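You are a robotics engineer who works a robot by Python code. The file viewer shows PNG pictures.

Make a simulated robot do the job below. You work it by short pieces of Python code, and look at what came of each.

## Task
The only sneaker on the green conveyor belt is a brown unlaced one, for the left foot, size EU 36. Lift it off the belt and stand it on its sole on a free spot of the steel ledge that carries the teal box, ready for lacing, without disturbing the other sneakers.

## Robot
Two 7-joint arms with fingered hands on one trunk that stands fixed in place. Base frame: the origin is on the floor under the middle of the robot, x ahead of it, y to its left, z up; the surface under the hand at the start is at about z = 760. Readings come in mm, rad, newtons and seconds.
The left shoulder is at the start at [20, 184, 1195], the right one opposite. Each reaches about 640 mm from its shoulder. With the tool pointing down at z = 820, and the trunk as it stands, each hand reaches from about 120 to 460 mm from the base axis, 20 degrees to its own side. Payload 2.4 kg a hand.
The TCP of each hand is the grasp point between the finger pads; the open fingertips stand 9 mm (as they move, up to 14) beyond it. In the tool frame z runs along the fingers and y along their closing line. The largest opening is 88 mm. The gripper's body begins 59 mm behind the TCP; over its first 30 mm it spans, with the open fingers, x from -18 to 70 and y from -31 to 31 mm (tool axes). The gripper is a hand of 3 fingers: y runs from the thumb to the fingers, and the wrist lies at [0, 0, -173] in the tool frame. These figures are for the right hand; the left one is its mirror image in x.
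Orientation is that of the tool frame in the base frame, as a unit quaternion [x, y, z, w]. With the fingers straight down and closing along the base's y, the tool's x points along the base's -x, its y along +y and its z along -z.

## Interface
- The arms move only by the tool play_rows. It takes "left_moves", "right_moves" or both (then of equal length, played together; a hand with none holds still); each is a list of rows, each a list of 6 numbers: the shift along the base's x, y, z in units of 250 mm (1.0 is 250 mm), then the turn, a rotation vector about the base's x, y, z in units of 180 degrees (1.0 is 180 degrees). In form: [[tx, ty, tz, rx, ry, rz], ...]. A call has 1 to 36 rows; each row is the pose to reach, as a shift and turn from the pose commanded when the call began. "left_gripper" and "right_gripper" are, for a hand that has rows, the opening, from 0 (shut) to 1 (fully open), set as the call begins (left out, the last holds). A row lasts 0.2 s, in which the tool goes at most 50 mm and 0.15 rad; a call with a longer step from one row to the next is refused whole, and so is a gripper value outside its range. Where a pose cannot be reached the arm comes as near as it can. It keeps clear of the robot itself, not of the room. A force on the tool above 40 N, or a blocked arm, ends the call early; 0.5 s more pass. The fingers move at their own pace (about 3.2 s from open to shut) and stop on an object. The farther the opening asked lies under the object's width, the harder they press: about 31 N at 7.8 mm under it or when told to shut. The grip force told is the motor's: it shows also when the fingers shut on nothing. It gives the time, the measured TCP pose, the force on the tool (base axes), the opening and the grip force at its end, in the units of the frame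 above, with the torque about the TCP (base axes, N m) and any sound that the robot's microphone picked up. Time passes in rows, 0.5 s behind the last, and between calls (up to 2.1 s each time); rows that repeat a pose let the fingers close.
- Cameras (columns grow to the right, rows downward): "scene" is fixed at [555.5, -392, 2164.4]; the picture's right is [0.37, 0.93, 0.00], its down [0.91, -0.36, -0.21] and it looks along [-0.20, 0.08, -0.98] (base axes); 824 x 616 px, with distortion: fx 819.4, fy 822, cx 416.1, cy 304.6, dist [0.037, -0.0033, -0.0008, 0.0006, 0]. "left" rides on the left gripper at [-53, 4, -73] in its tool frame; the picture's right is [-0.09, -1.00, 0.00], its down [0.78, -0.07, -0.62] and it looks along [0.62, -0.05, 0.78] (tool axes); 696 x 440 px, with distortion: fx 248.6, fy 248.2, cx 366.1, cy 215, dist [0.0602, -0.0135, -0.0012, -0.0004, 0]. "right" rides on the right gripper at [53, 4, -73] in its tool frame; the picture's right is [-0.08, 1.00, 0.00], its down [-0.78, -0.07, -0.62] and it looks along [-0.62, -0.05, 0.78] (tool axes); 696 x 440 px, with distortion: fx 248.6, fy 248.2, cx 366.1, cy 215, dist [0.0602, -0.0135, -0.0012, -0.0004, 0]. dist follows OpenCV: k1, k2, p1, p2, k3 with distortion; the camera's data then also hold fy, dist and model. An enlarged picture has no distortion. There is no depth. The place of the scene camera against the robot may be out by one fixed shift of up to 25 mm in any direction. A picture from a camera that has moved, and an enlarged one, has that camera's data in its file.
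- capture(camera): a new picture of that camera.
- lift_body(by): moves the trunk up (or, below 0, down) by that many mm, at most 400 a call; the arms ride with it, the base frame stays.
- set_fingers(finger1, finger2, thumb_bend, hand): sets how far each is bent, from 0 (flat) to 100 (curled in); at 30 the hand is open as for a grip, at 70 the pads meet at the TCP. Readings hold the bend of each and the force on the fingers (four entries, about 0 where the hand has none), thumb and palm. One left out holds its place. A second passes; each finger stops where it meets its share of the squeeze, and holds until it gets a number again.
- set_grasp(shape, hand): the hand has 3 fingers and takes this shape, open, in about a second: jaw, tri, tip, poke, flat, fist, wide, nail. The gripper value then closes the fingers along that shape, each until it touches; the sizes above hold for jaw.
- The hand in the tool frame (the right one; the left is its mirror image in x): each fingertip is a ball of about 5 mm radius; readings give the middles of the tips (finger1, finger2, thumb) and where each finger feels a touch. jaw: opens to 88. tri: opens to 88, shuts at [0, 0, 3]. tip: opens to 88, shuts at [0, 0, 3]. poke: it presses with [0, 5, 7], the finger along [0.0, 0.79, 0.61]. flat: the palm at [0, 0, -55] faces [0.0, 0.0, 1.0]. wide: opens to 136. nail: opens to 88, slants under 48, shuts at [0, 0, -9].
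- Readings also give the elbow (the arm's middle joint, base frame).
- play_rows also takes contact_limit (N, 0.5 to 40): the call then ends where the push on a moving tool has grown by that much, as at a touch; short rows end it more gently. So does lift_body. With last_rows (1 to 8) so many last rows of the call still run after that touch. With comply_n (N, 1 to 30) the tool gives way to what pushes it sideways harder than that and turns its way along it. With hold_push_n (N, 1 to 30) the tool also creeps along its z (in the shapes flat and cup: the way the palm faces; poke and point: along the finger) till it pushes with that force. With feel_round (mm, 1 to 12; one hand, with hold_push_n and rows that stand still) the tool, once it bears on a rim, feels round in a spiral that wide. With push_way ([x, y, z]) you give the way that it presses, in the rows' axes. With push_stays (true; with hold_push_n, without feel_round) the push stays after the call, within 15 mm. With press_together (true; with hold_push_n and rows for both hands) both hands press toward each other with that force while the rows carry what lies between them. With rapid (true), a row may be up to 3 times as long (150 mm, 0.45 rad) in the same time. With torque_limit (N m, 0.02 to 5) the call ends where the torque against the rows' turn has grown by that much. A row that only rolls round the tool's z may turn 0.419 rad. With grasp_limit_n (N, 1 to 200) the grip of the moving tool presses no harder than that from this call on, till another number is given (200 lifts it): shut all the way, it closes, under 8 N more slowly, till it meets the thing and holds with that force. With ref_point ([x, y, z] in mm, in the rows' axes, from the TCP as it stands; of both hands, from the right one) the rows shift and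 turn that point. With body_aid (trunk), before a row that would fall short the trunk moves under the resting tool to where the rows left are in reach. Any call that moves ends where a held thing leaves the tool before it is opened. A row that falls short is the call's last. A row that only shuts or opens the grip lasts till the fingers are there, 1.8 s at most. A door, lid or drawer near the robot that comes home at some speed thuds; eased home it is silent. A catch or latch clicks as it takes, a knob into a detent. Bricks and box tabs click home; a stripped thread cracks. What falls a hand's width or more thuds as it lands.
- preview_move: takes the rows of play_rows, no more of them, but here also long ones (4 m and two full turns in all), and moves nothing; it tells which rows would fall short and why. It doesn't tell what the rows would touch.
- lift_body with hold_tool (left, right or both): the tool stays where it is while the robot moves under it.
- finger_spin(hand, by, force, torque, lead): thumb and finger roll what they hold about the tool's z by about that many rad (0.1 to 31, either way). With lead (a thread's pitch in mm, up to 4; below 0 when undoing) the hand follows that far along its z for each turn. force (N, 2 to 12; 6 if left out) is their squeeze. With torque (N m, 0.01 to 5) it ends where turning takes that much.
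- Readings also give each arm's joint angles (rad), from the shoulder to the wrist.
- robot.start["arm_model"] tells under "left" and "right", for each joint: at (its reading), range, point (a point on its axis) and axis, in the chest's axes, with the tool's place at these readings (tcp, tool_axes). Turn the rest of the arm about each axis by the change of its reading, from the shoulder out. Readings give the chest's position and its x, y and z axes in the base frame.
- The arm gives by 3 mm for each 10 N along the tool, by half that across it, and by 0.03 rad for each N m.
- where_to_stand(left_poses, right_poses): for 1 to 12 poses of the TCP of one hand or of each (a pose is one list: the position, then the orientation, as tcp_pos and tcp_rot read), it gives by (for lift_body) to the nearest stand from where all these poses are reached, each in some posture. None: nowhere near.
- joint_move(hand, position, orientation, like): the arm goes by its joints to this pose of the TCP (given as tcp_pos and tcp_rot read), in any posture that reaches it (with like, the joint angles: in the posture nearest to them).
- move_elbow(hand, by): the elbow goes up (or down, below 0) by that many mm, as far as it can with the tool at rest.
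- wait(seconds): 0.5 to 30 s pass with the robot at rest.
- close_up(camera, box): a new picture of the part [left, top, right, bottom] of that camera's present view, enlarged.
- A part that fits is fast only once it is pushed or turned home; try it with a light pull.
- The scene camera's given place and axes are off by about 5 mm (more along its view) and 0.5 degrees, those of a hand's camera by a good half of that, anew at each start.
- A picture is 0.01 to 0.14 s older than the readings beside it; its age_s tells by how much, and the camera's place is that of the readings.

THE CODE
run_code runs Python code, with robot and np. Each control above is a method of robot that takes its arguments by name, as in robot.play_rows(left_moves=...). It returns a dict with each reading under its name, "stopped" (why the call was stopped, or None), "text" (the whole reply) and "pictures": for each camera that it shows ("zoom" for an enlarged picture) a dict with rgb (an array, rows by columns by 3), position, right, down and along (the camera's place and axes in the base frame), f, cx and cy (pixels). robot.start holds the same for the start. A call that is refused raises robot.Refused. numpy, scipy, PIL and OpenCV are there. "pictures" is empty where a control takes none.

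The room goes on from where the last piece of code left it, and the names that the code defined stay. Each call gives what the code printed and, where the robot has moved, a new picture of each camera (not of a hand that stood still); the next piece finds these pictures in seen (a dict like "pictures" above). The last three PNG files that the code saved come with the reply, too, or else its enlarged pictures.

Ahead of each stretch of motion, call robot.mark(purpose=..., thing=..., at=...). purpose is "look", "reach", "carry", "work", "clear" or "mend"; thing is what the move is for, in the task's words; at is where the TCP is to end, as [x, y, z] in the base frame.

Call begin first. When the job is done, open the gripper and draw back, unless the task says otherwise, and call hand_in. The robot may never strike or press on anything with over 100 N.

Request:
begin()

```text
The code runs in /workdir/runs/start0.
time: 0.0
left_tcp_pos: [275.6, -8.1, 994.2]
left_tcp_rot: [-0.001, 1.0, 0.0, 0.0]
left_wrist_force: [-0.4, -0.2, -0.3]
left_moment: [0.03, -0.02, 0.02]
left_grip_width: 87.9
left_finger_force: 0.0
left_shape: jaw
left_bend: [30.0, 30.0, 30.0]
left_finger forces: [0.0, 0.1, 0.1, 0.0, 0.0, 0.1]
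left_fingertips: [[-8.0, 49.3, 3.1], [8.6, 48.7, 2.9], [-0.7, -50.0, 2.8]]
left_joint angles: [1.965, 0.096, 1.047, 1.84, 1.873, 1.03, -0.017]
left_elbow: [247.3, 182.2, 1277.9]
right_tcp_pos: [26.7, -465.6, 979.7]
right_tcp_rot: [0.0, 1.0, 0.0, 0.0]
right_wrist_force: [0.2, -0.5, 0.6]
right_moment: [-0.01, 0.02, 0.01]
right_grip_width: 87.9
right_finger_force: 0.1
right_shape: jaw
right_bend: [30.0, 30.0, 30.0]
right_finger forces: [0.0, 0.0, 0.0, 0.1, 0.1, 0.0]
right_fingertips: [[8.0, 49.6, 4.2], [-7.7, 49.2, 3.7], [0.0, -50.0, 3.4]]
right_joint angles: [2.115, 0.667, -1.407, 2.046, -1.761, 0.937, -1.044]
right_elbow: [166.9, -349.9, 1277.8]
trunk travel left (down, up): [-408.0, 422.0]
chest position: [0.3, 0.5, 1194.2]
chest axes: [[1.0, 0.0002, -0.0002], [-0.0002, 1.0, 0.0002], [0.0002, -0.0002, 1.0]]
at 0 s; pictures: scene, right, left
```

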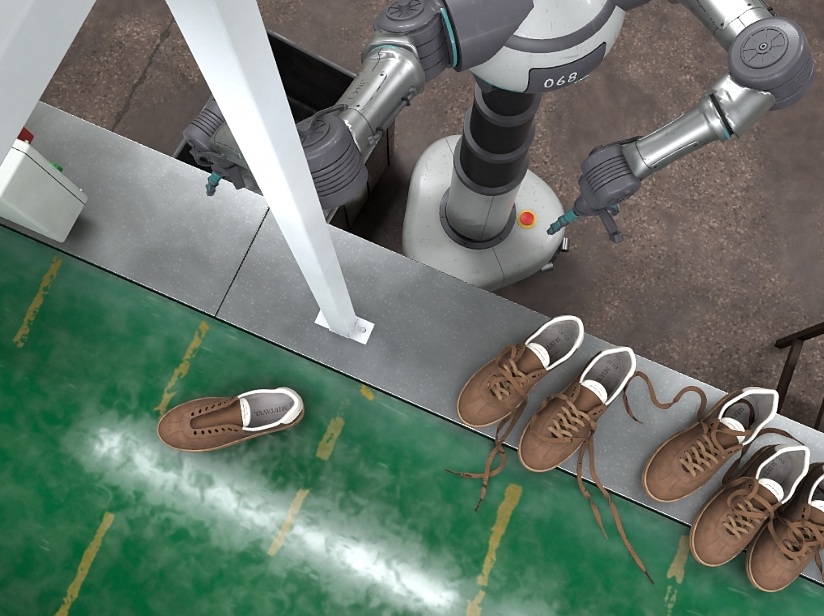

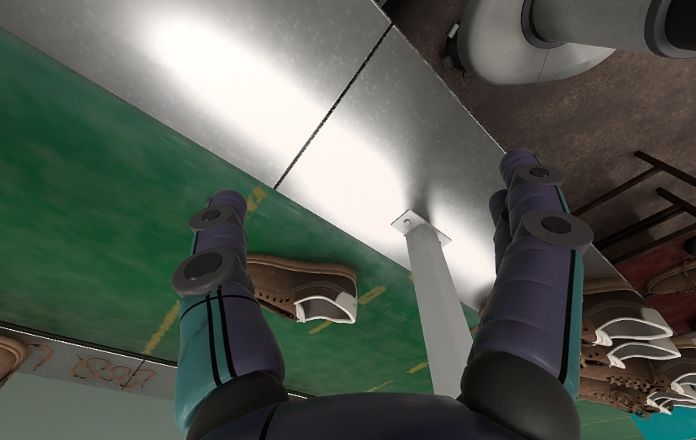

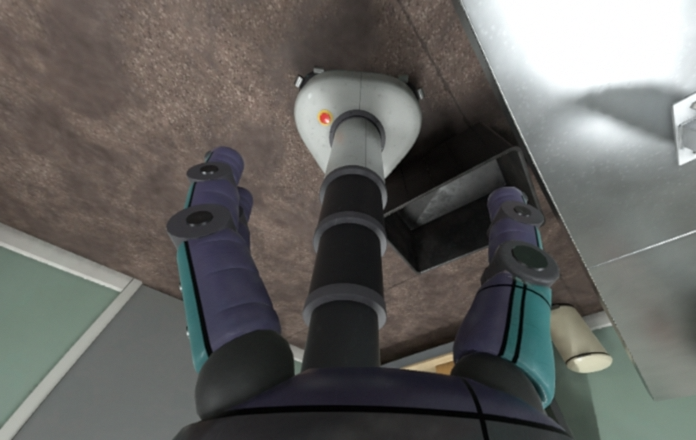

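```python
import cv2, json
from PIL import Image
S=robot.start
print(S.keys())
for k,p in S['pictures'].items():
    print(k,{a:(b if a!='rgb' else b.shape) for a,b in p.items()})
print(json.dumps(S['arm_model'],default=str))
r=robot.close_up(camera='scene',box=[130,340,350,500])
print(r['text'])
print({a:(b if a!='rgb' else b.shape) for a,b in r['pictures']['zoom'].items()})
Z1=r['pictures']['zoom']
r=robot.close_up(camera='right',box=[220,220,400,340])
Z2=r['pictures']['zoom']
r=robot.close_up(camera='right',box=[520,240,696,440])
Z3=r['pictures']['zoom']
```

```text
dict_keys(['stopped', 'text', 'time', 'left_tcp_pos', 'left_tcp_rot', 'left_wrist_force', 'left_moment', 'left_grip_width', 'left_finger_force', 'left_shape', 'left_bend', 'left_finger forces', 'left_fingertips', 'left_joint angles', 'left_elbow', 'right_tcp_pos', 'right_tcp_rot', 'right_wrist_force', 'right_moment', 'right_grip_width', 'right_finger_force', 'right_shape', 'right_bend', 'right_finger forces', 'right_fingertips', 'right_joint angles', 'right_elbow', 'trunk travel left (down, up)', 'chest position', 'chest axes', 'pictures', 'arm_model'])
scene {'position': array([ 555.5, -392. , 2164.4]), 'right': array([0.3678, 0.9299, 0.    ]), 'down': array([ 0.9082, -0.3592, -0.2148]), 'along': array([-0.1998,  0.079 , -0.9766]), 'f': 819.4, 'cx': 416.1, 'cy': 304.6, 'fy': 822.0, 'dist': array([ 0.037 , -0.0033, -0.0008,  0.0006,  0.    ]), 'model': 'radial', 'age_s': 0.101, 'rgb': (616, 824, 3)}
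right {'position': array([ -27.2, -462.5, 1052.2]), 'right': array([0.084 , 0.9964, 0.002 ]), 'down': array([ 0.7796, -0.0669,  0.6227]), 'along': array([ 0.6207, -0.0508, -0.7825]), 'f': 248.6, 'cx': 366.1, 'cy': 215.0, 'fy': 248.2, 'dist': array([ 0.0602, -0.0135, -0.0012, -0.0004,  0.    ]), 'model': 'radial', 'age_s': 0.042, 'rgb': (440, 696, 3)}
left {'position': array([ 329.1,   -2.2, 1068. ]), 'right': array([ 8.510e-02, -9.964e-01, -4.000e-04]), 'down': array([-0.7811, -0.067 ,  0.6208]), 'along': array([-0.6186, -0.0526, -0.784 ]), 'f': 248.6, 'cx': 366.1, 'cy': 215.0, 'fy': 248.2, 'dist': array([ 0.0602, -0.0135, -0.0012, -0.0004,  0.    ]), 'model': 'radial', 'age_s': 0.05, 'rgb': (440, 696, 3)}
{"left": {"at": [1.96507, 0.09634, 1.04772, 1.8394, 1.87274, 1.0294, -0.01763], "range": [[-1.15192, 2.96706], [-0.40143, 2.56563], [-2.56563, 2.56563], [0.03491, 2.51327], [-2.86234, 2.86234], [-2.00713, 2.00713], [-3.00197, 3.00197]], "point": [[19.7, 123.4, 0.2], [19.7, 184.5, 0.2], [85.7, 191.4, 27.7], [246.6, 184.9, 80.5], [272.8, 120.8, 50.8], [275.1, -7.9, -26.6], [275.1, -7.9, -81.6]], "axis": [[0.0, -1.0, 0.0002], [-0.3844, 0.0001, 0.9232], [-0.9189, -0.0962, -0.3826], [0.2886, 0.4972, -0.8182], [-0.0154, 0.8569, 0.5152], [0.9998, 0.0179, 0.0002], [-0.0002, 0.0001, 1.0]], "slides": [false, false, false, false, false, false, false], "tcp": [275.1, -7.9, -199.7], "tool_axes": [[-1.0, -0.0003, -0.0002], [-0.0003, 1.0, -0.0001], [0.0002, -0.0001, -1.0]]}, "right": {"at": [2.11447, 0.66741, -1.40621, 2.04605, -1.76104, 0.93794, -1.04388], "range": [[-1.15192, 2.96706], [-0.40143, 2.56563], [-2.56563, 2.56563], [0.03491, 2.51327], [-2.86234, 2.86234], [-2.00713, 2.00713], [-3.00197, 3.00197]], "point": [[19.7, -123.0, 0.3], [19.7, -184.1, 0.3], [68.0, -228.5, 29.4],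 [169.0, -352.5, 85.6], [130.2, -404.9, 47.8], [25.6, -465.8, -41.0], [25.6, -465.8, -96.0]], "axis": [[0.0, -1.0, 0.0002], [0.5175, -0.0001, -0.8557], [0.6721, -0.6189, 0.4065], [0.5973, 0.1286, -0.7917], [-0.6967, -0.4058, -0.5915], [0.5031, -0.8642, 0.0003], [0.0002, -0.0002, -1.0]], "slides": [false, false, false, false, false, false, false], "tcp": [25.6, -465.8, -214.1], "tool_axes": [[-1.0, -0.0002, -0.0002], [-0.0002, 1.0, -0.0002], [0.0002, -0.0002, -1.0]]}}
3.76 times; it has an f, cx and cy of its own
{'position': array([ 555.5, -392. , 2164.4]), 'right': array([0.3678, 0.9299, 0.    ]), 'down': array([ 0.9082, -0.3592, -0.2148]), 'along': array([-0.1998,  0.079 , -0.9766]), 'f': 3082.3, 'cx': 1072.1, 'cy': -125.5, 'age_s': 0.101, 'rgb': (613, 824, 3)}
at 0 s; pictures: 002_zoom.png, 003_zoom.png, 004_zoom.png
```

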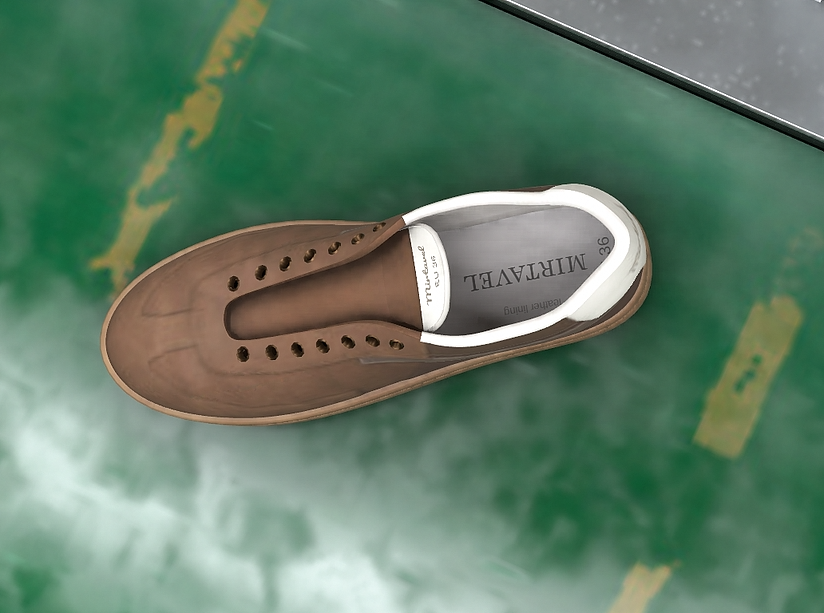

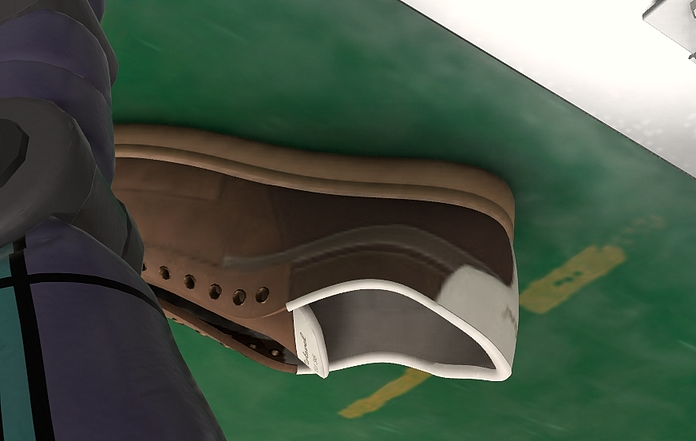

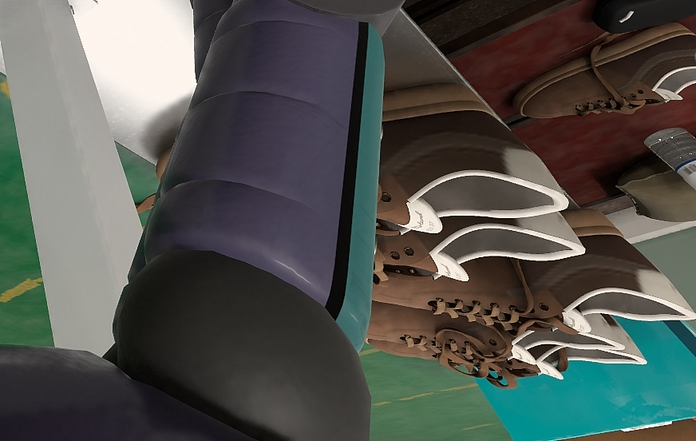

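```python
np.set_printoptions(precision=1,suppress=True)
def ray(p,u,v):
    if 'dist' in p and p.get('dist') is not None:
        K=np.array([[p['f'],0,p['cx']],[0,p.get('fy',p['f']),p['cy']],[0,0,1]])
        x,y=cv2.undistortPoints(np.array([[[u,v]]],float),K,np.array(p['dist'],float)).ravel()
    else:
        x,y=(u-p['cx'])/p['f'],(v-p['cy'])/p['f']
    d=np.array(p['along'])+x*np.array(p['right'])+y*np.array(p['down'])
    return np.array(p['position'],float),d/np.linalg.norm(d)
def onz(p,u,v,z):
    o,d=ray(p,u,v); return o+d*(z-o[2])/d[2]
def tri(*obs):
    A=np.zeros((3,3));b=np.zeros(3);R=[]
    for p,u,v in obs:
        o,d=ray(p,u,v);M=np.eye(3)-np.outer(d,d);A+=M;b+=M@o;R.append((o,M))
    X=np.linalg.solve(A,b);return X,[round(float(np.linalg.norm(M@(X-o))),1) for o,M in R]
def proj(p,X):
    X=np.atleast_2d(np.array(X,float))-p['position']
    c=np.stack([X@p['right'],X@p['down'],X@p['along']],1)
    if 'dist' in p:
        K=np.array([[p['f'],0,p['cx']],[0,p.get('fy',p['f']),p['cy']],[0,0,1]])
        return cv2.projectPoints(c,np.zeros(3),np.zeros(3),K,np.array(p['dist'],float))[0].reshape(-1,2)
    return np.stack([p['cx']+p['f']*c[:,0]/c[:,2],p['cy']+p['f']*c[:,1]/c[:,2]],1)
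SC=S['pictures']['scene'];RC=S['pictures']['right'];LC=S['pictures']['left']
print('seam belt end',tri((SC,217,316),(RC,275,188)))
print('seam near end',tri((SC,268,208),(RC,392,24)))
print('collar front near',tri((Z1,404,219),(Z2,288,306)))
print('collar front far',tri((Z1,422,338),(Z2,298,371)))
print('eyelet near 1',tri((Z1,379,227),(Z2,262,295)))
print('eyelet near 2',tri((Z1,358,238),(Z2,239,297)))
print('eyelet near 3',tri((Z1,335,247),(Z2,215,292)))
print('eyelet near 4',tri((Z1,310,255),(Z2,190,282)))
print('heel top',tri((Z1,622,240),(Z2,506,374)))
for n,(u,v) in dict(seamb=(217,316),seamn=(268,208),ledgeN1=(40,101),ledgeN2=(400,254),ledgeN3=(530,309),ledgeN4=(824,432),ledgeF1=(0,223),ledgeF2=(450,420),ledgeF3=(680,521),pl1=(315,321),pl2=(366,344),pl3=(375,323),box=(63,241),box2=(87,198),sh1toe=(470,425),sh1side=(457,405),sh1heel=(565,330)).items():
    print(n,onz(SC,u,v,760))
r=robot.close_up(camera='scene',box=[280,240,480,400]);Z4=r['pictures']['zoom']
r=robot.close_up(camera='right',box=[370,180,490,270]);Z5=r['pictures']['zoom']
r=robot.close_up(camera='scene',box=[0,0,420,340]);Z6=r['pictures']['zoom']
```

```text
seam belt end (array([ 155.5, -610.4,  744.9]), [1.3, 1.3])
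seam near end (array([ -10.9, -449.6,  729.3]), [13.5, 13.5])
collar front near (array([ 318.4, -607.1,  828.2]), [2.2, 2.2])
collar front far (array([ 369.9, -616. ,  829.3]), [2.5, 2.5])
eyelet near 1 (array([ 316.9, -619.2,  823.2]), [2.2, 2.2])
eyelet near 2 (array([ 317.9, -629.5,  822.9]), [1.9, 1.9])
eyelet near 3 (array([ 317.5, -640.7,  820.1]), [1.8, 1.8])
eyelet near 4 (array([ 316. , -652.9,  815.4]), [1.8, 1.8])
heel top (array([ 363. , -519.3,  839.2]), [4.1, 4.1])
seamb [ 159.2 -609.3  760. ]
seamn [   5.4 -460.9  760. ]
ledgeN1 [-340.9 -781.   760. ]
ledgeN2 [ 172.2 -271.2  760. ]
ledgeN3 [348.9 -95.8 760. ]
ledgeN4 [723.8 278.5 760. ]
ledgeF1 [-141.3 -912.1  760. ]
ledgeF2 [ 475.8 -298.5  760. ]
ledgeF3 [767.1  -7.8 760. ]
pl1 [ 230.4 -453.4  760. ]
pl2 [ 301.1 -385.   760. ]
pl3 [ 272.3 -357.2  760. ]
box [ -69.1 -818.6  760. ]
box2 [-130.6 -756.1  760. ]
sh1toe [ 496.  -270.1  760. ]
sh1side [ 456.7 -277.8  760. ]
sh1heel [405.5 -54.  760. ]
at 0 s; pictures: 005_zoom.png, 006_zoom.png, 007_zoom.png
```

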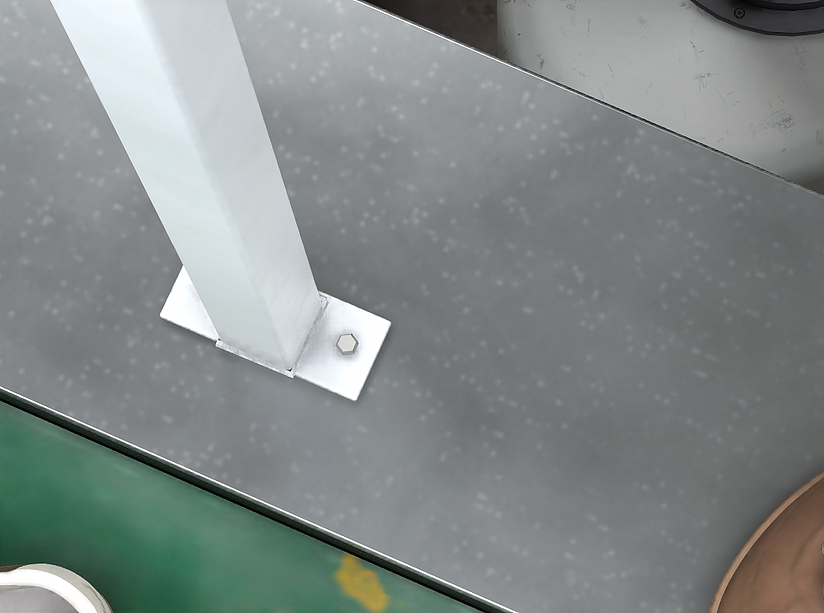

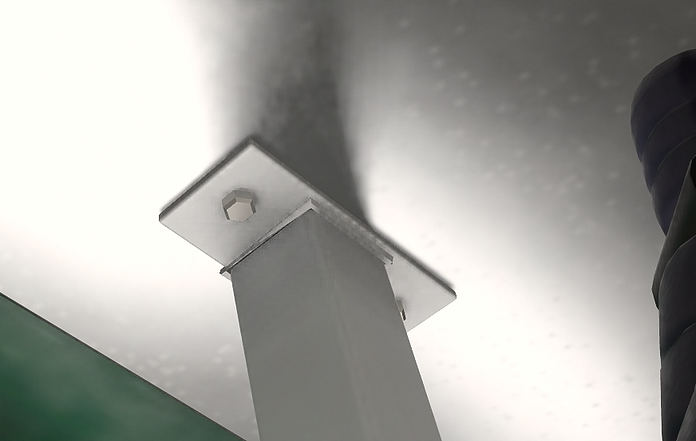

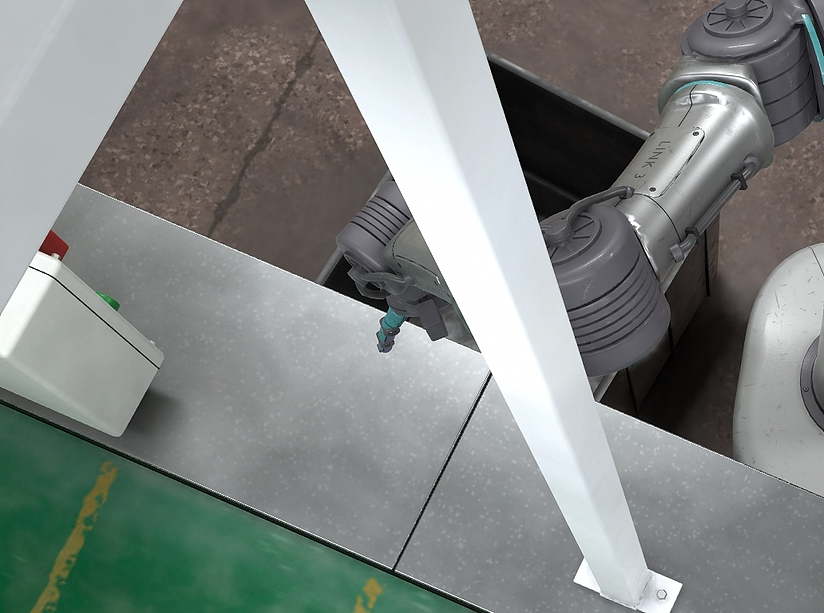

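```python
print(proj(SC,[[276.3,-58.1,991.4],[26.7,-515.6,976.3],S['left_elbow'],S['right_elbow'],[275.6,-8,1167]]))
for n,(u,v) in dict(c1=(160,217),c2=(251,141),c3=(456,295),bolt=(239,211)).items():
    print(n,onz(Z5,u,v,763))
for n,(u,v) in dict(c1=(160,316),c4=(356,400),c3=(390,321),bolt=(347,343)).items():
    print(n,onz(Z4,u,v,763))
print(tri((Z4,160,316),(Z5,160,217)),tri((Z4,390,321),(Z5,456,295)))
print('R seam',onz(RC,275,188,760),onz(RC,392,24,760),'L seam',onz(LC,590,266,760), tri((RC,392,24),(LC,590,266)))
r=robot.close_up(camera='scene',box=[520,0,824,260]);Z7=r['pictures']['zoom']
r=robot.close_up(camera='scene',box=[170,110,290,210]);Z8=r['pictures']['zoom']
r=robot.close_up(camera='left',box=[520,60,696,300]);Z9=r['pictures']['zoom']
```

```text
[[555.1 223.1]
 [213.7 186. ]
 [774.5  51.7]
 [326.1 150.1]
 [613.3 166.1]]
c1 [ 223.7 -445.1  763. ]
c2 [ 196.1 -417.4  763. ]
c3 [ 266.1 -348.3  763. ]
bolt [ 223.3 -420.5  763. ]
c1 [ 233.2 -454.9  763. ]
c4 [ 302. -386.  763.]
c3 [ 273.7 -358.8  763. ]
bolt [ 276.  -380.5  763. ]
(array([ 231. , -450. ,  755.3]), [5.3, 5.3]) (array([ 271.1, -352.9,  759.3]), [6.1, 6.1])
R seam [ 146.8 -601.8  760. ] [ -15.9 -439.1  760. ] L seam [   2.8 -435.9  760. ] (array([ -10.3, -442.4,  752.7]), [6.6, 6.6])
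at 0 s; pictures: 008_zoom.png, 009_zoom.png, 010_zoom.png
```

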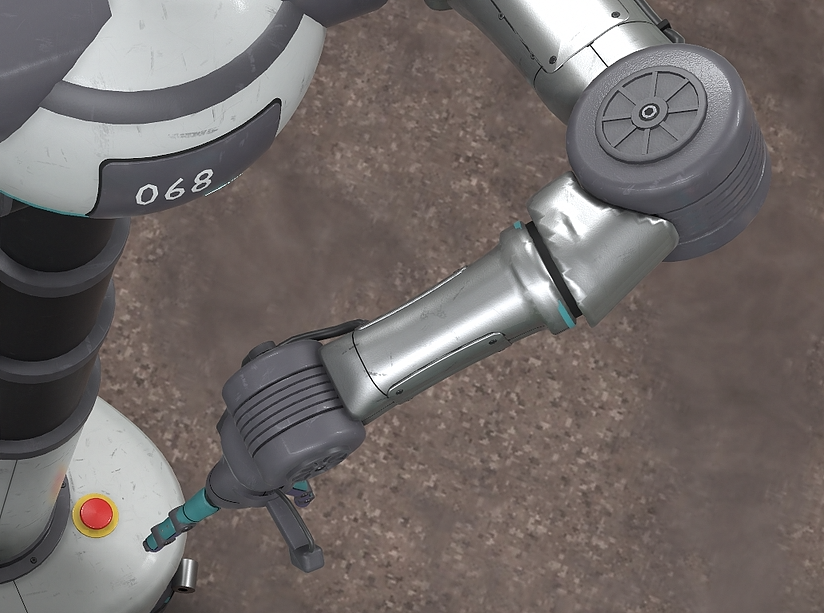

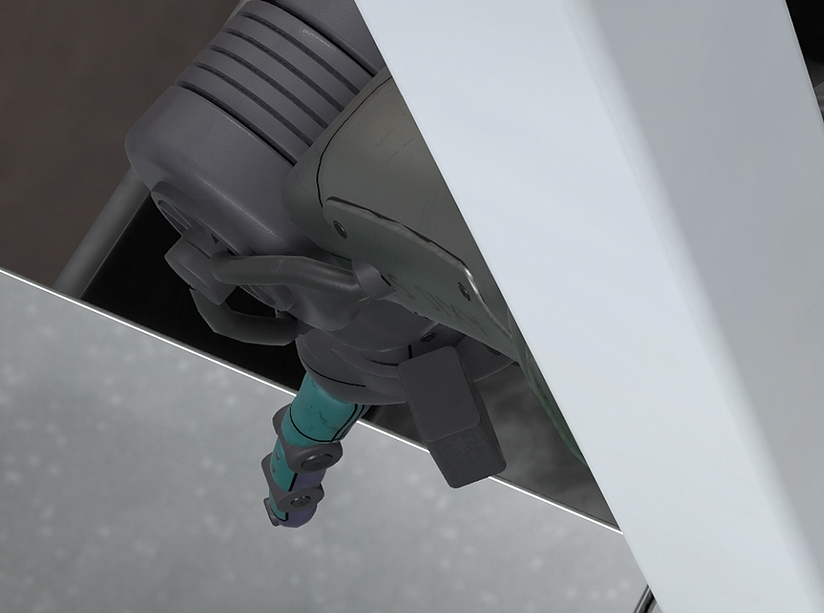

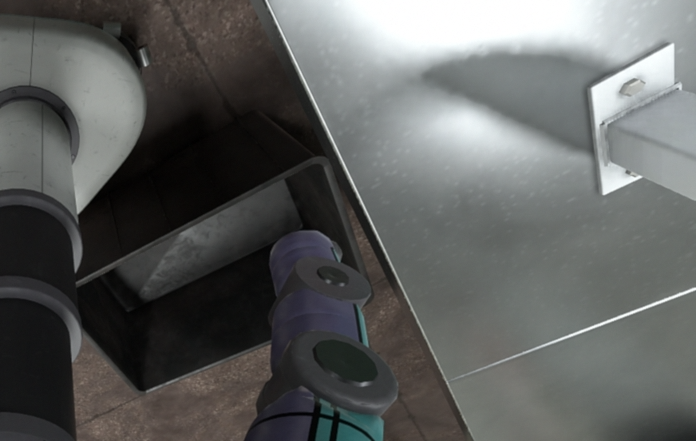

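```python
from scipy.optimize import least_squares
from scipy.spatial.transform import Rotation as Rot
def adj(p,dp,dr):
    q=dict(p);R=Rot.from_rotvec(dr).as_matrix()
    q['position']=np.array(p['position'])+dp
    for k in('right','down','along'):q[k]=R@np.array(p[k])
    return q
pts={
 'c1':[('s',Z4,160,316),('r',Z5,160,217)],
 'c2':[('r',Z5,251,141),('l',Z9,603,194)],
 'c3':[('s',Z4,390,321),('r',Z5,456,295),('l',Z9,590,87)],
 'c4':[('s',Z4,356,400),('l',Z9,673,43)],
 'bolt':[('s',Z4,347,343),('l',Z9,634,87)],
 'seamn':[('r',RC,392,23),('l',Z9,449,380)],
 'seamb':[('s',Z6,394,570),('r',RC,275,188)],
}
known=[(Z7,152,544,[276.3,-58.1,991.4]),(Z8,293,508,[26.7,-515.6,976.3])]
names=list(pts)
X0=np.array([tri(*[o[1:] for o in pts[n]])[0] for n in names])
def res(x):
    c={'s':(x[0:3],x[3:6]),'r':(x[6:9],x[9:12]),'l':(x[12:15],x[15:18])}
    X=x[18:].reshape(-1,3);r=[]
    for n,P in zip(names,X):
        for cam,p,u,v in pts[n]:
            r+=list((proj(adj(p,*c[cam]),P)[0]-[u,v])/1.2)
    for p,u,v,P in known: r+=list((proj(adj(p,*c['s']),P)[0]-[u,v])/(p['f']/1200*1.5))
    r+=list(x[0:3]/15)+list(x[3:6]/0.007)+list(x[6:9]/2.5)+list(x[9:12]/0.004)+list(x[12:15]/2.5)+list(x[15:18]/0.004)
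    r+=list((X[1:4,2]-X[0,2])/0.3)+[(X[5,2]-X[6,2])/0.3,(X[0,2]-X[5,2]-4)/1.5]
    return np.array(r)
sol=least_squares(res,np.r_[np.zeros(18),X0.ravel()],x_scale='jac')
x=sol.x;print(sol.cost);print(x[0:3],np.degrees(x[3:6]),x[6:9],np.degrees(x[9:12]),x[12:15],np.degrees(x[15:18]))
for n,P in zip(names,x[18:].reshape(-1,3)):print(n,P)
CS=(x[0:3].copy(),x[3:6].copy());CR=(x[6:9].copy(),x[9:12].copy());CL=(x[12:15].copy(),x[15:18].copy())
sc,z1,z4,z6,z7,z8=[adj(p,*CS) for p in (SC,Z1,Z4,Z6,Z7,Z8)];rc,z2,z3,z5=[adj(p,*CR) for p in (RC,Z2,Z3,Z5)]
print('collar front near',tri((z1,404,219),(z2,288,306)))
print('collar front far',tri((z1,422,338),(z2,298,371)))
for a,b in [((379,227),(262,295)),((358,238),(239,297)),((335,247),(215,292)),((310,255),(190,282)),((286,263),(164,272))]:print('eyelet',tri((z1,*a),(z2,*b)))
print('heel top',tri((z1,622,240),(z2,506,374)))
print('right cam in z8',proj(z8,[RC['position'],[26,-465.5,1153]]))
r=robot.close_up(camera='scene',box=[150,365,310,475]);Z10=r['pictures']['zoom'];z10=adj(Z10,*CS)
r=robot.close_up(camera='right',box=[0,290,200,420])
r=robot.close_up(camera='scene',box=[440,290,824,616]);Z11=r['pictures']['zoom']
```

```text
5.274107467536626
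[-6.8  6.3  7. ] [ 0.1 -0.   0. ] [ 1.9 -0.8 -1.2] [-0.1  0.   0.2] [-2.8  1.4  1.4] [-0.   0.2 -0.3]
c1 [ 224.9 -446.   762.6]
c2 [ 197.1 -418.4  762.6]
c3 [ 266.2 -349.4  762.7]
c4 [ 294.1 -377.   762.7]
bolt [ 269.2 -371.3  766.9]
seamn [ -14.5 -440.8  758.2]
seamb [ 150.  -603.6  758.1]
collar front near (array([ 311. , -600.8,  833.6]), [0.4, 0.4])
collar front far (array([ 362.4, -609.9,  833.7]), [0.1, 0.1])
eyelet (array([ 309.5, -612.7,  828.8]), [0.3, 0.3])
eyelet (array([ 310.6, -622.9,  828.5]), [0.4, 0.4])
eyelet (array([ 310.1, -633.9,  825.8]), [0.4, 0.4])
eyelet (array([ 308.7, -645.8,  821.3]), [0.2, 0.2])
eyelet (array([ 307.2, -657.9,  816.7]), [0.6, 0.6])
heel top (array([ 355.8, -514.5,  842.9]), [0.2, 0.2])
right cam in z8 [[356.2 121.9]
 [314.6 142.9]]
at 0 s; pictures: 011_zoom.png, 012_zoom.png, 013_zoom.png
```

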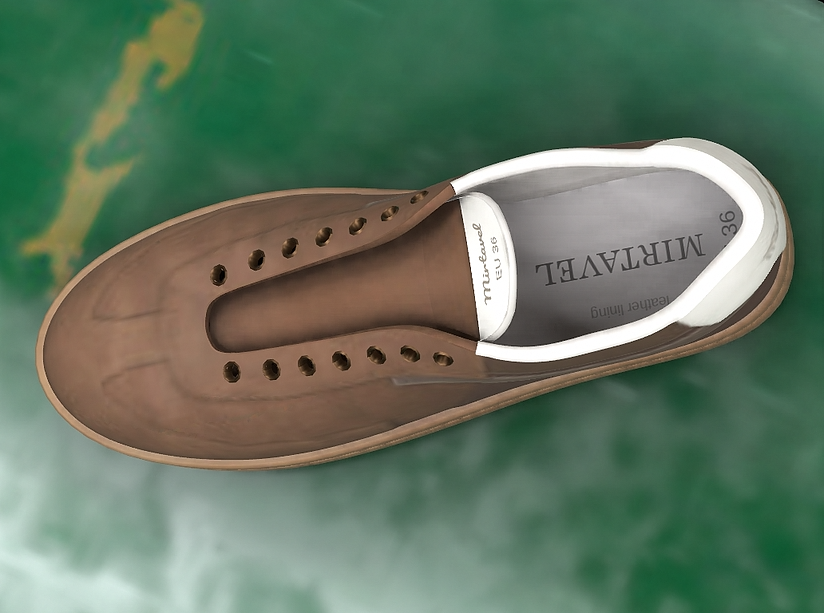

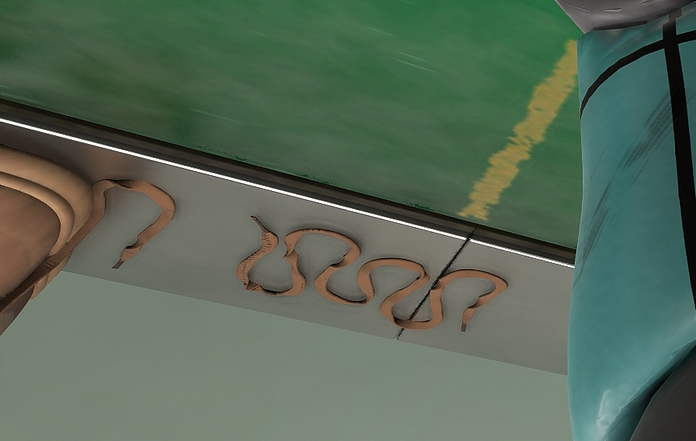

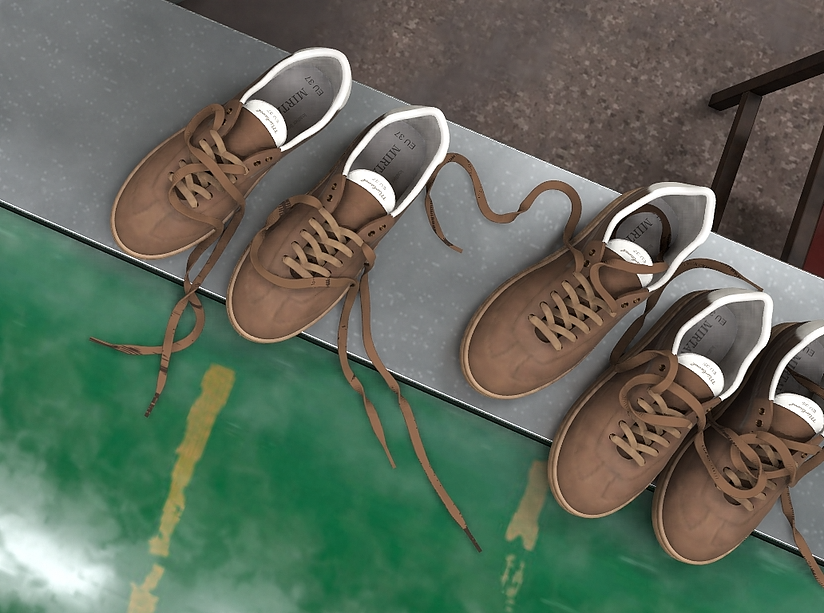

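```python
print('left cam in z7',proj(z7,[LC['position'],[275.4,-7.5,1167.6],[275.4,-7.5,1060],S['left_elbow']]))
for z in (1000,1050,1100,1150,1200): print('block',onz(z8,440,395,z),onz(z8,470,465,z))
st=lambda P:np.array([(P[0]+P[1])/2**.5,(P[0]-P[1])/2**.5,P[2]])
print('post base',[ (onz(z4,u,v,766),st(onz(z4,u,v,766))) for u,v in [(219,341),(291,372),(321,296)]])
print('post line',proj(sc,[[245.6,-397.7,z] for z in (760,1000,1200,1400,1500,1600)]))
for n,(u,v) in dict(ledgeN1=(40,101),ledgeN2=(400,254),ledgeN3=(530,309),ledgeN4=(824,432),ledgeF1=(0,223),ledgeF2=(450,420),ledgeF3=(680,521),box=(63,241),sh1side=(457,405)).items():
    P=onz(sc,u,v,758.5);print(n,P,st(P))
print('seam',st([150,-603.6,758]),st([-14.5,-440.8,758]))
outl=[(36,350),(48,305),(90,260),(150,226),(220,202),(290,188),(360,188),(420,190),(600,146),(650,140),(788,225),(795,260),(785,298),(750,333),(690,354),(600,378),(500,407),(420,437),(340,460),(260,469),(180,467),(110,450),(65,415),(43,385)]
O=np.array([onz(z10,u,v,775) for u,v in outl]);print(O)
for u,v in [(115,125),(180,125),(250,142),(330,155),(420,158),(480,168),(510,185)]:
    print('near sole bottom',onz(z2,u,v,752),onz(z2,u,v,758))
p=robot.preview_move(right_moves=[[0.5,-0.3,0,0,0,0]]);print(p)
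r=robot.close_up(camera='right',box=[240,240,370,335]);Z12=r['pictures']['zoom'];z12=adj(Z12,*CR)
r=robot.close_up(camera='scene',box=[170,0,470,230]);Z13=r['pictures']['zoom']
```

```text
left cam in z7 [[295.5 549.4]
 [288.6 410.7]
 [247.3 476.8]
 [660.2 149.9]]
block [  21.8 -470.  1000. ] [  41.7 -469.1 1000. ]
block [  44.3 -466.4 1050. ] [  63.4 -465.5 1050. ]
block [  66.8 -462.8 1100. ] [  85.  -461.9 1100. ]
block [  89.3 -459.2 1150. ] [ 106.7 -458.4 1150. ]
block [ 111.8 -455.6 1200. ] [ 128.3 -454.8 1200. ]
post base [(array([ 246.6, -425. ,  766. ]), array([-126.2,  474.9,  766. ])), (array([ 271.9, -399.7,  766. ]), array([-90.3, 474.9, 766. ])), (array([ 244.1, -374.6,  766. ]), array([-92.3, 437.5, 766. ]))]
post line [[344.6 323.4]
 [331.  291.8]
 [314.8 254.1]
 [290.8 198.3]
 [273.8 158.9]
 [251.4 106.8]]
ledgeN1 [-352.1 -774.   758.5] [-796.3  298.4  758.5]
ledgeN2 [ 163.3 -261.4  758.5] [-69.3 300.3 758.5]
ledgeN3 [340.9 -84.7 758.5] [181.2 301.  758.5]
ledgeN4 [718.3 292.5 758.5] [714.7 301.  758.5]
ledgeF1 [-151.3 -905.7  758.5] [-747.4  533.5  758.5]
ledgeF2 [ 468.7 -288.7  758.5] [127.3 535.6 758.5]
ledgeF3 [761.9   4.  758.5] [541.6 535.9 758.5]
box [ -78.8 -811.8  758.5] [-629.8  518.4  758.5]
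sh1side [ 449.5 -267.9  758.5] [128.4 507.3 758.5]
seam [-320.7  532.9  758. ] [-321.9  301.4  758. ]
[[ 301.4 -753.7  775. ]
 [ 288.9 -745.7  775. ]
 [ 279.9 -728.4  775. ]
 [ 276.6 -706.7  775. ]
 [ 277.5 -682.8  775. ]
 [ 281.6 -660.   775. ]
 [ 290.1 -638.6  775. ]
 [ 297.9 -620.4  775. ]
 [ 306.  -560.6  775. ]
 [ 310.2 -544.6  775. ]
 [ 353.2 -511.7  775. ]
 [ 364.8 -513.5  775. ]
 [ 375.3 -520.8  775. ]
 [ 381.8 -535.3  775. ]
 [ 381.  -555.8  775. ]
 [ 377.5 -585.6  775. ]
 [ 374.4 -619.   775. ]
 [ 373.9 -646.3  775. ]
 [ 371.4 -672.8  775. ]
 [ 364.6 -697.8  775. ]
 [ 354.4 -721.8  775. ]
 [ 340.9 -741.2  775. ]
 [ 324.8 -751.4  775. ]
 [ 313.  -755.1  775. ]]
near sole bottom [ 281.6 -695.1  752. ] [ 275.5 -690.5  758. ]
near sole bottom [ 284.1 -664.5  752. ] [ 277.9 -660.5  758. ]
near sole bottom [ 298.5 -635.   752. ] [ 292.  -631.5  758. ]
near sole bottom [ 310.8 -598.8  752. ] [ 304.1 -596.1  758. ]
near sole bottom [ 316.5 -555.6  752. ] [ 309.7 -553.7  758. ]
near sole bottom [ 326.3 -527.4  752. ] [ 319.2 -526.1  758. ]
near sole bottom [ 340.4 -514.   752. ] [ 333. -513.  758.]
{'stopped': None, 'text': 'every row is in reach\nright fingertips at the last pose, as now bent (base frame): [[143.0, -492.0, 976.0], [159.0, -492.0, 976.0], [151.0, -591.0, 977.0]]', 'every row is in reach': '', 'right fingertips at the last pose, as now bent (base frame)': [[143.0, -492.0, 976.0], [159.0, -492.0, 976.0], [151.0, -591.0, 977.0]], 'pictures': {}}
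at 0 s; pictures: scene, 015_zoom.png, 016_zoom.png
```

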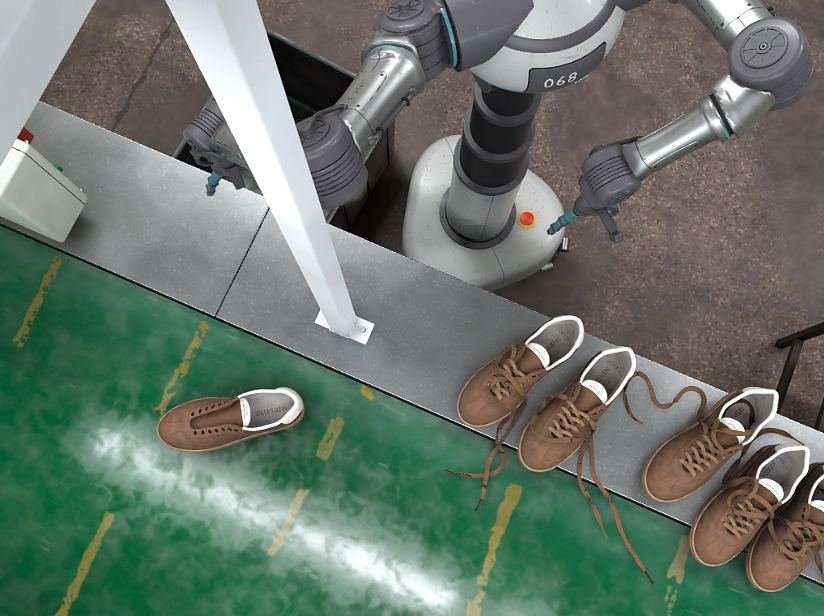

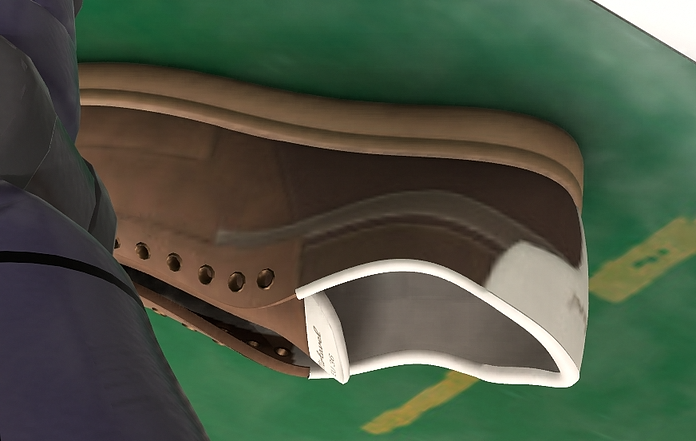

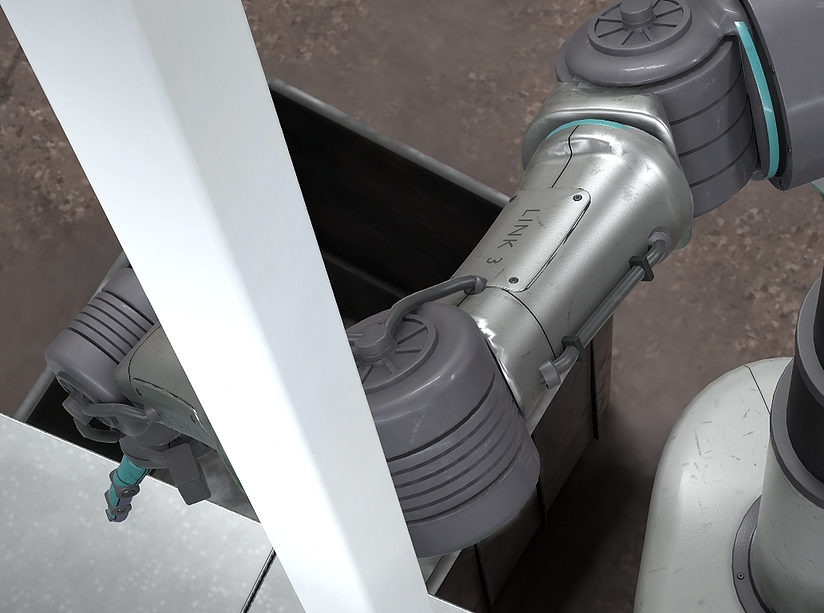

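```python
AM=S['arm_model']['right']
q0=np.array(AM['at']);PT=np.array(AM['point']);AX=np.array(AM['axis']);AX/=np.linalg.norm(AX,axis=1)[:,None]
RG=np.array(AM['range']);T0=np.array(AM['tcp']);TA=np.array(AM['tool_axes']).T
def fk(q,cz=1194.2):
    R=np.eye(3);t=np.array([0.3,0.3,cz]);P=[];A=[]
    for i in range(7):
        P.append(R@PT[i]+t);A.append(R@AX[i])
        Ri=Rot.from_rotvec(AX[i]*(q[i]-q0[i])).as_matrix()
        t=t+R@(PT[i]-Ri@PT[i]);R=R@Ri
    return R@T0+t,R@TA,np.array(P),np.array(A)
POST=np.array([-108.5,456.])
def dpost(X):
    X=np.atleast_2d(X);s=(X[:,0]+X[:,1])/2**.5-POST[0];t=(X[:,0]-X[:,1])/2**.5-POST[1]
    a=np.abs(s)-19;b=np.abs(t)-19
    return np.hypot(np.maximum(a,0),np.maximum(b,0))+np.minimum(np.maximum(a,b),0)
def clear(q,cz=1194.2):
    p,R,P,A=fk(q,cz);l=np.linspace(0,1,14)[:,None]
    up=(dpost(P[1]+A[2]*l*215)-45).min()
    el=(dpost(P[3]+A[3]*(l-.5)*60)-44).min()
    fo=(dpost(P[5]-A[4]*l*200)-np.interp(l[:,0]*200,[0,110,150,200],[28,26,30,36])).min()
    wr=(dpost(P[5]+A[5]*(l-.5)*36)-33).min()
    ha=(dpost(np.array([p+R@np.array(v) for v in [(0,0,-120),(0,0,-70),(40,4,-80),(0,28,-10),(0,-28,-10),(-25,0,-100)]]))-33).min()
    return np.array([up,el,fo,wr,ha])
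aS=np.array([-0.195,-0.981,0]);aS/=np.linalg.norm(aS);lS=np.array([-aS[1],aS[0],0]);print(lS)
print('tongue',tri((z10,510,265),(z12,336,340)),tri((z10,490,283),(z12,322,360)))
print('collar dip near',tri((z10,570,157),(z12,402,264)),'far',tri((z10,575,350),(z12,405,358)))
from scipy.optimize import minimize
def plan(G,cl,j4,sgn=-1,seeds=12):
    out=[];rng=np.random.default_rng(0)
    for k in range(seeds):
        x0=np.r_[rng.uniform(RG[:,0]+.3,RG[:,1]-.3),0.96];x0[3]=.6
        def f(x):
            p,R,P,A=fk(x[:7],x[7]*1000);return 10*(1-sgn*R[:,1]@lS)
        cons=[{'type':'eq','fun':lambda x:(fk(x[:7],x[7]*1000)[0]-G)/100},{'type':'ineq','fun':lambda x:(clear(x[:7])-cl)/100},
              {'type':'ineq','fun':lambda x:-fk(x[:7])[1][2,2]-.6},{'type':'ineq','fun':lambda x:(-130-st(fk(x[:7])[2][5])[0])/100}]
        s=minimize(f,x0,method='SLSQP',constraints=cons,bounds=[(a+.15,b-.15) if i!=3 else (j4,2.4) for i,(a,b) in enumerate(RG)]+[(.85,1.2)],options={'maxiter':80})
        if s.success:out.append((s.fun,s.x))
    out.sort(key=lambda a:a[0]);return out
G=np.array([338,-603,803.])
for cl,j4 in [(20,.3),(30,.3),(30,.45)]:
    o=plan(G,cl,j4,seeds=7)
    print('cl',cl,'j4',j4)
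    for fv,x in o[:4]:
        p,R,P,A=fk(x[:7],x[7]*1000)
        print(round(np.degrees(np.arccos(1-fv/10)),1),np.round(x,2).tolist(),'W',P[5],'E',P[3],'z',np.round(R[:,2],2).tolist(),clear(x[:7]))
print('now',clear(q0))
```

```text
[ 1.  -0.2  0. ]
tongue (array([ 340.6, -593.7,  833.5]), [1.8, 1.8]) (array([ 344.7, -599.6,  838.4]), [0.8, 0.8])
collar dip near (array([ 313.7, -566.5,  822.6]), [1.9, 1.9]) far (array([ 372.7, -581.3,  823.1]), [1.9, 1.9])
cl 20 j4 0.3
10.4 [1.57, 1.16, 1.57, 0.67, 1.15, 1.26, -0.27, 0.95] W [ 323.  -518.6  953.4] E [ 139.9 -392.5  953.4] z [0.09, -0.49, -0.87] [ 69.2  35.2  20.   82.3 105.2]
10.4 [1.56, 1.16, 1.62, 0.67, -2.02, -1.28, 2.85, 0.95] W [ 322.8 -519.1  953.6] E [ 140.2 -392.3  949.7] z [0.09, -0.48, -0.87] [ 68.9  33.9  20.   82.7 105.1]
10.4 [1.56, 1.16, 1.62, 0.67, -2.02, -1.28, 2.85, 0.95] W [ 322.8 -519.1  953.6] E [ 140.2 -392.3  949.7] z [0.09, -0.48, -0.87] [ 68.9  33.9  20.   82.7 105.1]
10.4 [1.56, 1.16, 1.62, 0.67, -2.02, -1.28, 2.85, 0.95] W [ 322.8 -519.1  953.7] E [ 140.3 -392.3  949.8] z [0.09, -0.48, -0.87] [ 68.9  33.9  20.   82.7 105.1]
cl 30 j4 0.3
13.3 [1.57, 1.18, 1.57, 0.63, -1.87, -1.22, 2.8, 0.96] W [ 311.6 -531.2  958.3] E [ 136.1 -394.6  958.2] z [0.15, -0.41, -0.9] [ 72.5  38.8  30.   84.3 106.2]
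13.3 [1.57, 1.18, 1.57, 0.63, -1.87, -1.22, 2.8, 0.96] W [ 311.6 -531.2  958.3] E [ 136.1 -394.6  958.2] z [0.15, -0.41, -0.9] [ 72.5  38.8  30.   84.3 106.2]
13.3 [1.59, 1.18, 1.54, 0.64, -1.85, -1.21, 2.8, 0.96] W [ 311.6 -531.   958.2] E [ 135.9 -394.7  959.1] z [0.15, -0.42, -0.9] [ 72.7  38.6  30.   84.1 106.1]
23.6 [1.76, 1.29, 0.87, 1.01, -1.91, -0.78, -2.85, 1.01] W [ 292.9 -504.5  938. ] E [ 108.  -407.8 1014.8] z [0.26, -0.57, -0.78] [95.  53.2 30.  46.9 91.4]
cl 30 j4 0.45
13.3 [1.57, 1.18, 1.57, 0.63, -1.87, -1.22, 2.8, 0.96] W [ 311.6 -531.2  958.3] E [ 136.1 -394.6  958.2] z [0.15, -0.41, -0.9] [ 72.5  38.8  30.   84.3 106.2]
13.3 [1.57, 1.18, 1.57, 0.63, -1.87, -1.22, 2.8, 0.96] W [ 311.6 -531.2  958.3] E [ 136.1 -394.6  958.2] z [0.15, -0.41, -0.9] [ 72.5  38.8  30.   84.3 106.2]
23.6 [1.76, 1.29, 0.87, 1.01, -1.91, -0.78, -2.85, 1.01] W [ 292.9 -504.5  938. ] E [ 108.  -407.8 1014.8] z [0.26, -0.57, -0.78] [95.  53.2 30.  46.9 91.4]
35.0 [0.7, 0.82, -2.42, 0.64, 0.38, 1.16, -0.95, 1.05] W [ 244.9 -562.1  943. ] E [ 131.7 -370.8  949.3] z [0.54, -0.24, -0.81] [ 74.6  31.3  30.   94.7 103.2]
now [ 51.6  14.3  19.6 168.3 147.6]
at 0 s; pictures: none, as the robot has not moved
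```

```python
Rt=Rot.from_quat(S['right_tcp_rot']).as_matrix();pt=np.array(S['right_tcp_pos'])
def toolpt(u,v,xp,cam=RC,Rt=Rt,pt=pt):
    o,d=ray(cam,u,v);o=Rt.T@(o-pt);d=Rt.T@d;return o+d*(xp-o[0])/d[0]
for n,u,v,xp in [('th tip',230,200,0),('th dj',211,216,7),('th mj',203,268,9),('th in1',247,210,0),('th in2',248,270,0),('th in3',265,320,0),('th in4',284,368,0),('th out',178,340,0),('th base',238,400,0),
                 ('f tip',520,160,8),('f dj',539,173,15),('f mj',557,226,17),('f in1',503,170,8),('f in2',508,235,8),('f in3',485,300,8),('f in4',468,360,8),('palm',380,395,18)]:
    print(n,toolpt(u,v,xp))
def ik(p,R,cz,seed,w=0.02):
    def r(q):
        a,b,P,A=fk(q,cz);return np.r_[(a-p)/10,Rot.from_matrix(b@R.T).as_rotvec()*20,w*(q-seed)]
    s=least_squares(r,np.clip(seed,RG[:,0]+.02,RG[:,1]-.02),bounds=(RG[:,0]+.01,RG[:,1]-.01));return s.x,np.linalg.norm(s.fun[:6])
qa=np.array([1.57,1.18,1.57,0.63,-1.87+np.pi,1.22,2.8-np.pi])
def path(qa,qb,cz,n=11):
    for l in np.linspace(0,1,n):
        q=qa+(qb-qa)*l;p,R,P,A=fk(q,cz);print(round(l,2),p,'z',np.round(R[:,2],2).tolist(),'E',P[3],clear(q))
path(q0,qa,1194.2,21)
z11=adj(Z11,*CS);print('laced heel',st(onz(z11,345,55,843)),onz(z11,345,55,843))
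```

```text
th tip [  0.  -56.3  11. ]
th dj [  7.  -50.9  -8.6]
th mj [  9.  -40.1 -32.3]
th in1 [  0.  -46.5   3.3]
th in2 [  0.  -35.  -26.1]
th in3 [  0.  -25.1 -41.5]
th in4 [  0.  -17.8 -51.8]
th out [  0.  -43.4 -44.9]
th base [  0.  -25.  -56.6]
f tip [ 8.  54.8 11.1]
f dj [ 15.   48.1 -10. ]
f mj [ 17.   38.6 -33.7]
f in1 [ 8.  46.6  5.1]
f in2 [  8.   34.7 -26.5]
f in3 [  8.   22.8 -44.1]
f in4 [  8.   16.  -54.7]
palm [ 18.    1.8 -62.1]
0.0 [  25.9 -465.5  980.1] z [0.0, -0.0, -1.0] E [ 169.3 -352.2 1279.8] [ 51.6  14.3  19.6 168.3 147.6]
0.05 [  74.5 -475.9  954.5] z [0.15, -0.02, -0.99] E [ 170.1 -355.9 1270.5] [ 49.1  12.5  14.5 151.5 119.6]
0.1 [ 126.1 -481.5  934.9] z [0.31, -0.04, -0.95] E [ 170.8 -359.  1261.6] [ 46.8  11.1   9.9 132.1  74.6]
0.15 [ 178.7 -483.6  922.8] z [0.47, -0.06, -0.88] E [ 171.2 -361.7 1253. ] [ 44.8  10.    5.8 107.6  35. ]
0.2 [ 230.2 -483.9  918.9] z [0.62, -0.09, -0.78] E [ 171.3 -364.  1244.9] [43.1  9.2  2.2 79.8  0.3]
0.25 [ 278.6 -484.4  923.1] z [0.74, -0.13, -0.66] E [ 171.3 -366.  1237.3] [41.6  8.6 -0.9 50.5 13.8]
0.3 [ 322.  -486.6  934.6] z [0.83, -0.19, -0.52] E [ 171.  -367.7 1230.3] [40.5  8.2 -3.4 21.2 -9.9]
0.35 [ 358.7 -491.9  952.1] z [0.88, -0.28, -0.38] E [ 170.5 -369.3 1223.8] [39.9  7.9 -5.3 -6.4  0.5]
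0.4 [ 387.3 -500.8  973.4] z [0.9, -0.37, -0.24] E [ 169.8 -370.7 1218. ] [ 39.7   7.6 -11.4 -32.7  12.2]
0.45 [ 407.1 -513.6  996.2] z [0.86, -0.49, -0.12] E [ 168.8 -372.1 1212.9] [ 40.1   7.5 -27.9 -27.3  28.3]
0.5 [ 418.1 -529.6 1018.3] z [0.79, -0.61, -0.03] E [ 167.6 -373.4 1208.4] [ 41.    7.4 -35.2 -11.1  43.2]
0.55 [ 420.6 -547.8 1037.6] z [0.69, -0.73, 0.02] E [ 166.  -374.9 1204.5] [ 42.4   7.4 -34.4   3.3  56.9]
0.6 [ 415.7 -566.7 1052.3] z [0.55, -0.83, 0.02] E [ 164.2 -376.4 1201.2] [ 44.3   7.6 -35.1  14.2  69.2]
0.65 [ 405.2 -584.6 1061.5] z [0.41, -0.91, -0.03] E [ 162.  -378.1 1198.6] [ 46.6   7.9 -33.8  26.4  79.8]
0.7 [ 391.1 -599.9 1065. ] z [0.27, -0.96, -0.12] E [ 159.5 -380.  1196.5] [ 49.3   9.  -31.5  38.4  88.7]
0.75 [ 375.5 -611.3 1063.3] z [0.15, -0.96, -0.24] E [ 156.5 -382.  1195. ] [ 52.5  11.  -26.6  49.1  95.9]
0.8 [ 360.6 -618.1 1057.9] z [0.05, -0.92, -0.39] E [ 153.2 -384.3 1194. ] [ 56.   14.3 -19.1  58.3  98.9]
0.85 [ 348.2 -620.1 1050.5] z [0.0, -0.84, -0.55] E [ 149.5 -386.7 1193.5] [ 59.9  18.8  -9.2  66.5 100.5]
0.9 [ 339.6 -617.7 1043.4] z [0.0, -0.72, -0.7] E [ 145.2 -389.3 1193.3] [ 64.1  24.6   2.8  74.2 102.2]
0.95 [ 335.4 -612.2 1038.7] z [0.05, -0.57, -0.82] E [ 140.6 -392.1 1193.6] [ 68.5  31.5  16.3  80.2 104.1]
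1.0 [ 335.3 -604.8 1038.7] z [0.15, -0.42, -0.9] E [ 135.4 -395.  1194.2] [ 73.1  39.5  31.5  84.6 106.5]
laced heel [259.9 305.4 843. ] [399.7 -32.1 843. ]
at 0 s; pictures: none, as the robot has not moved
```

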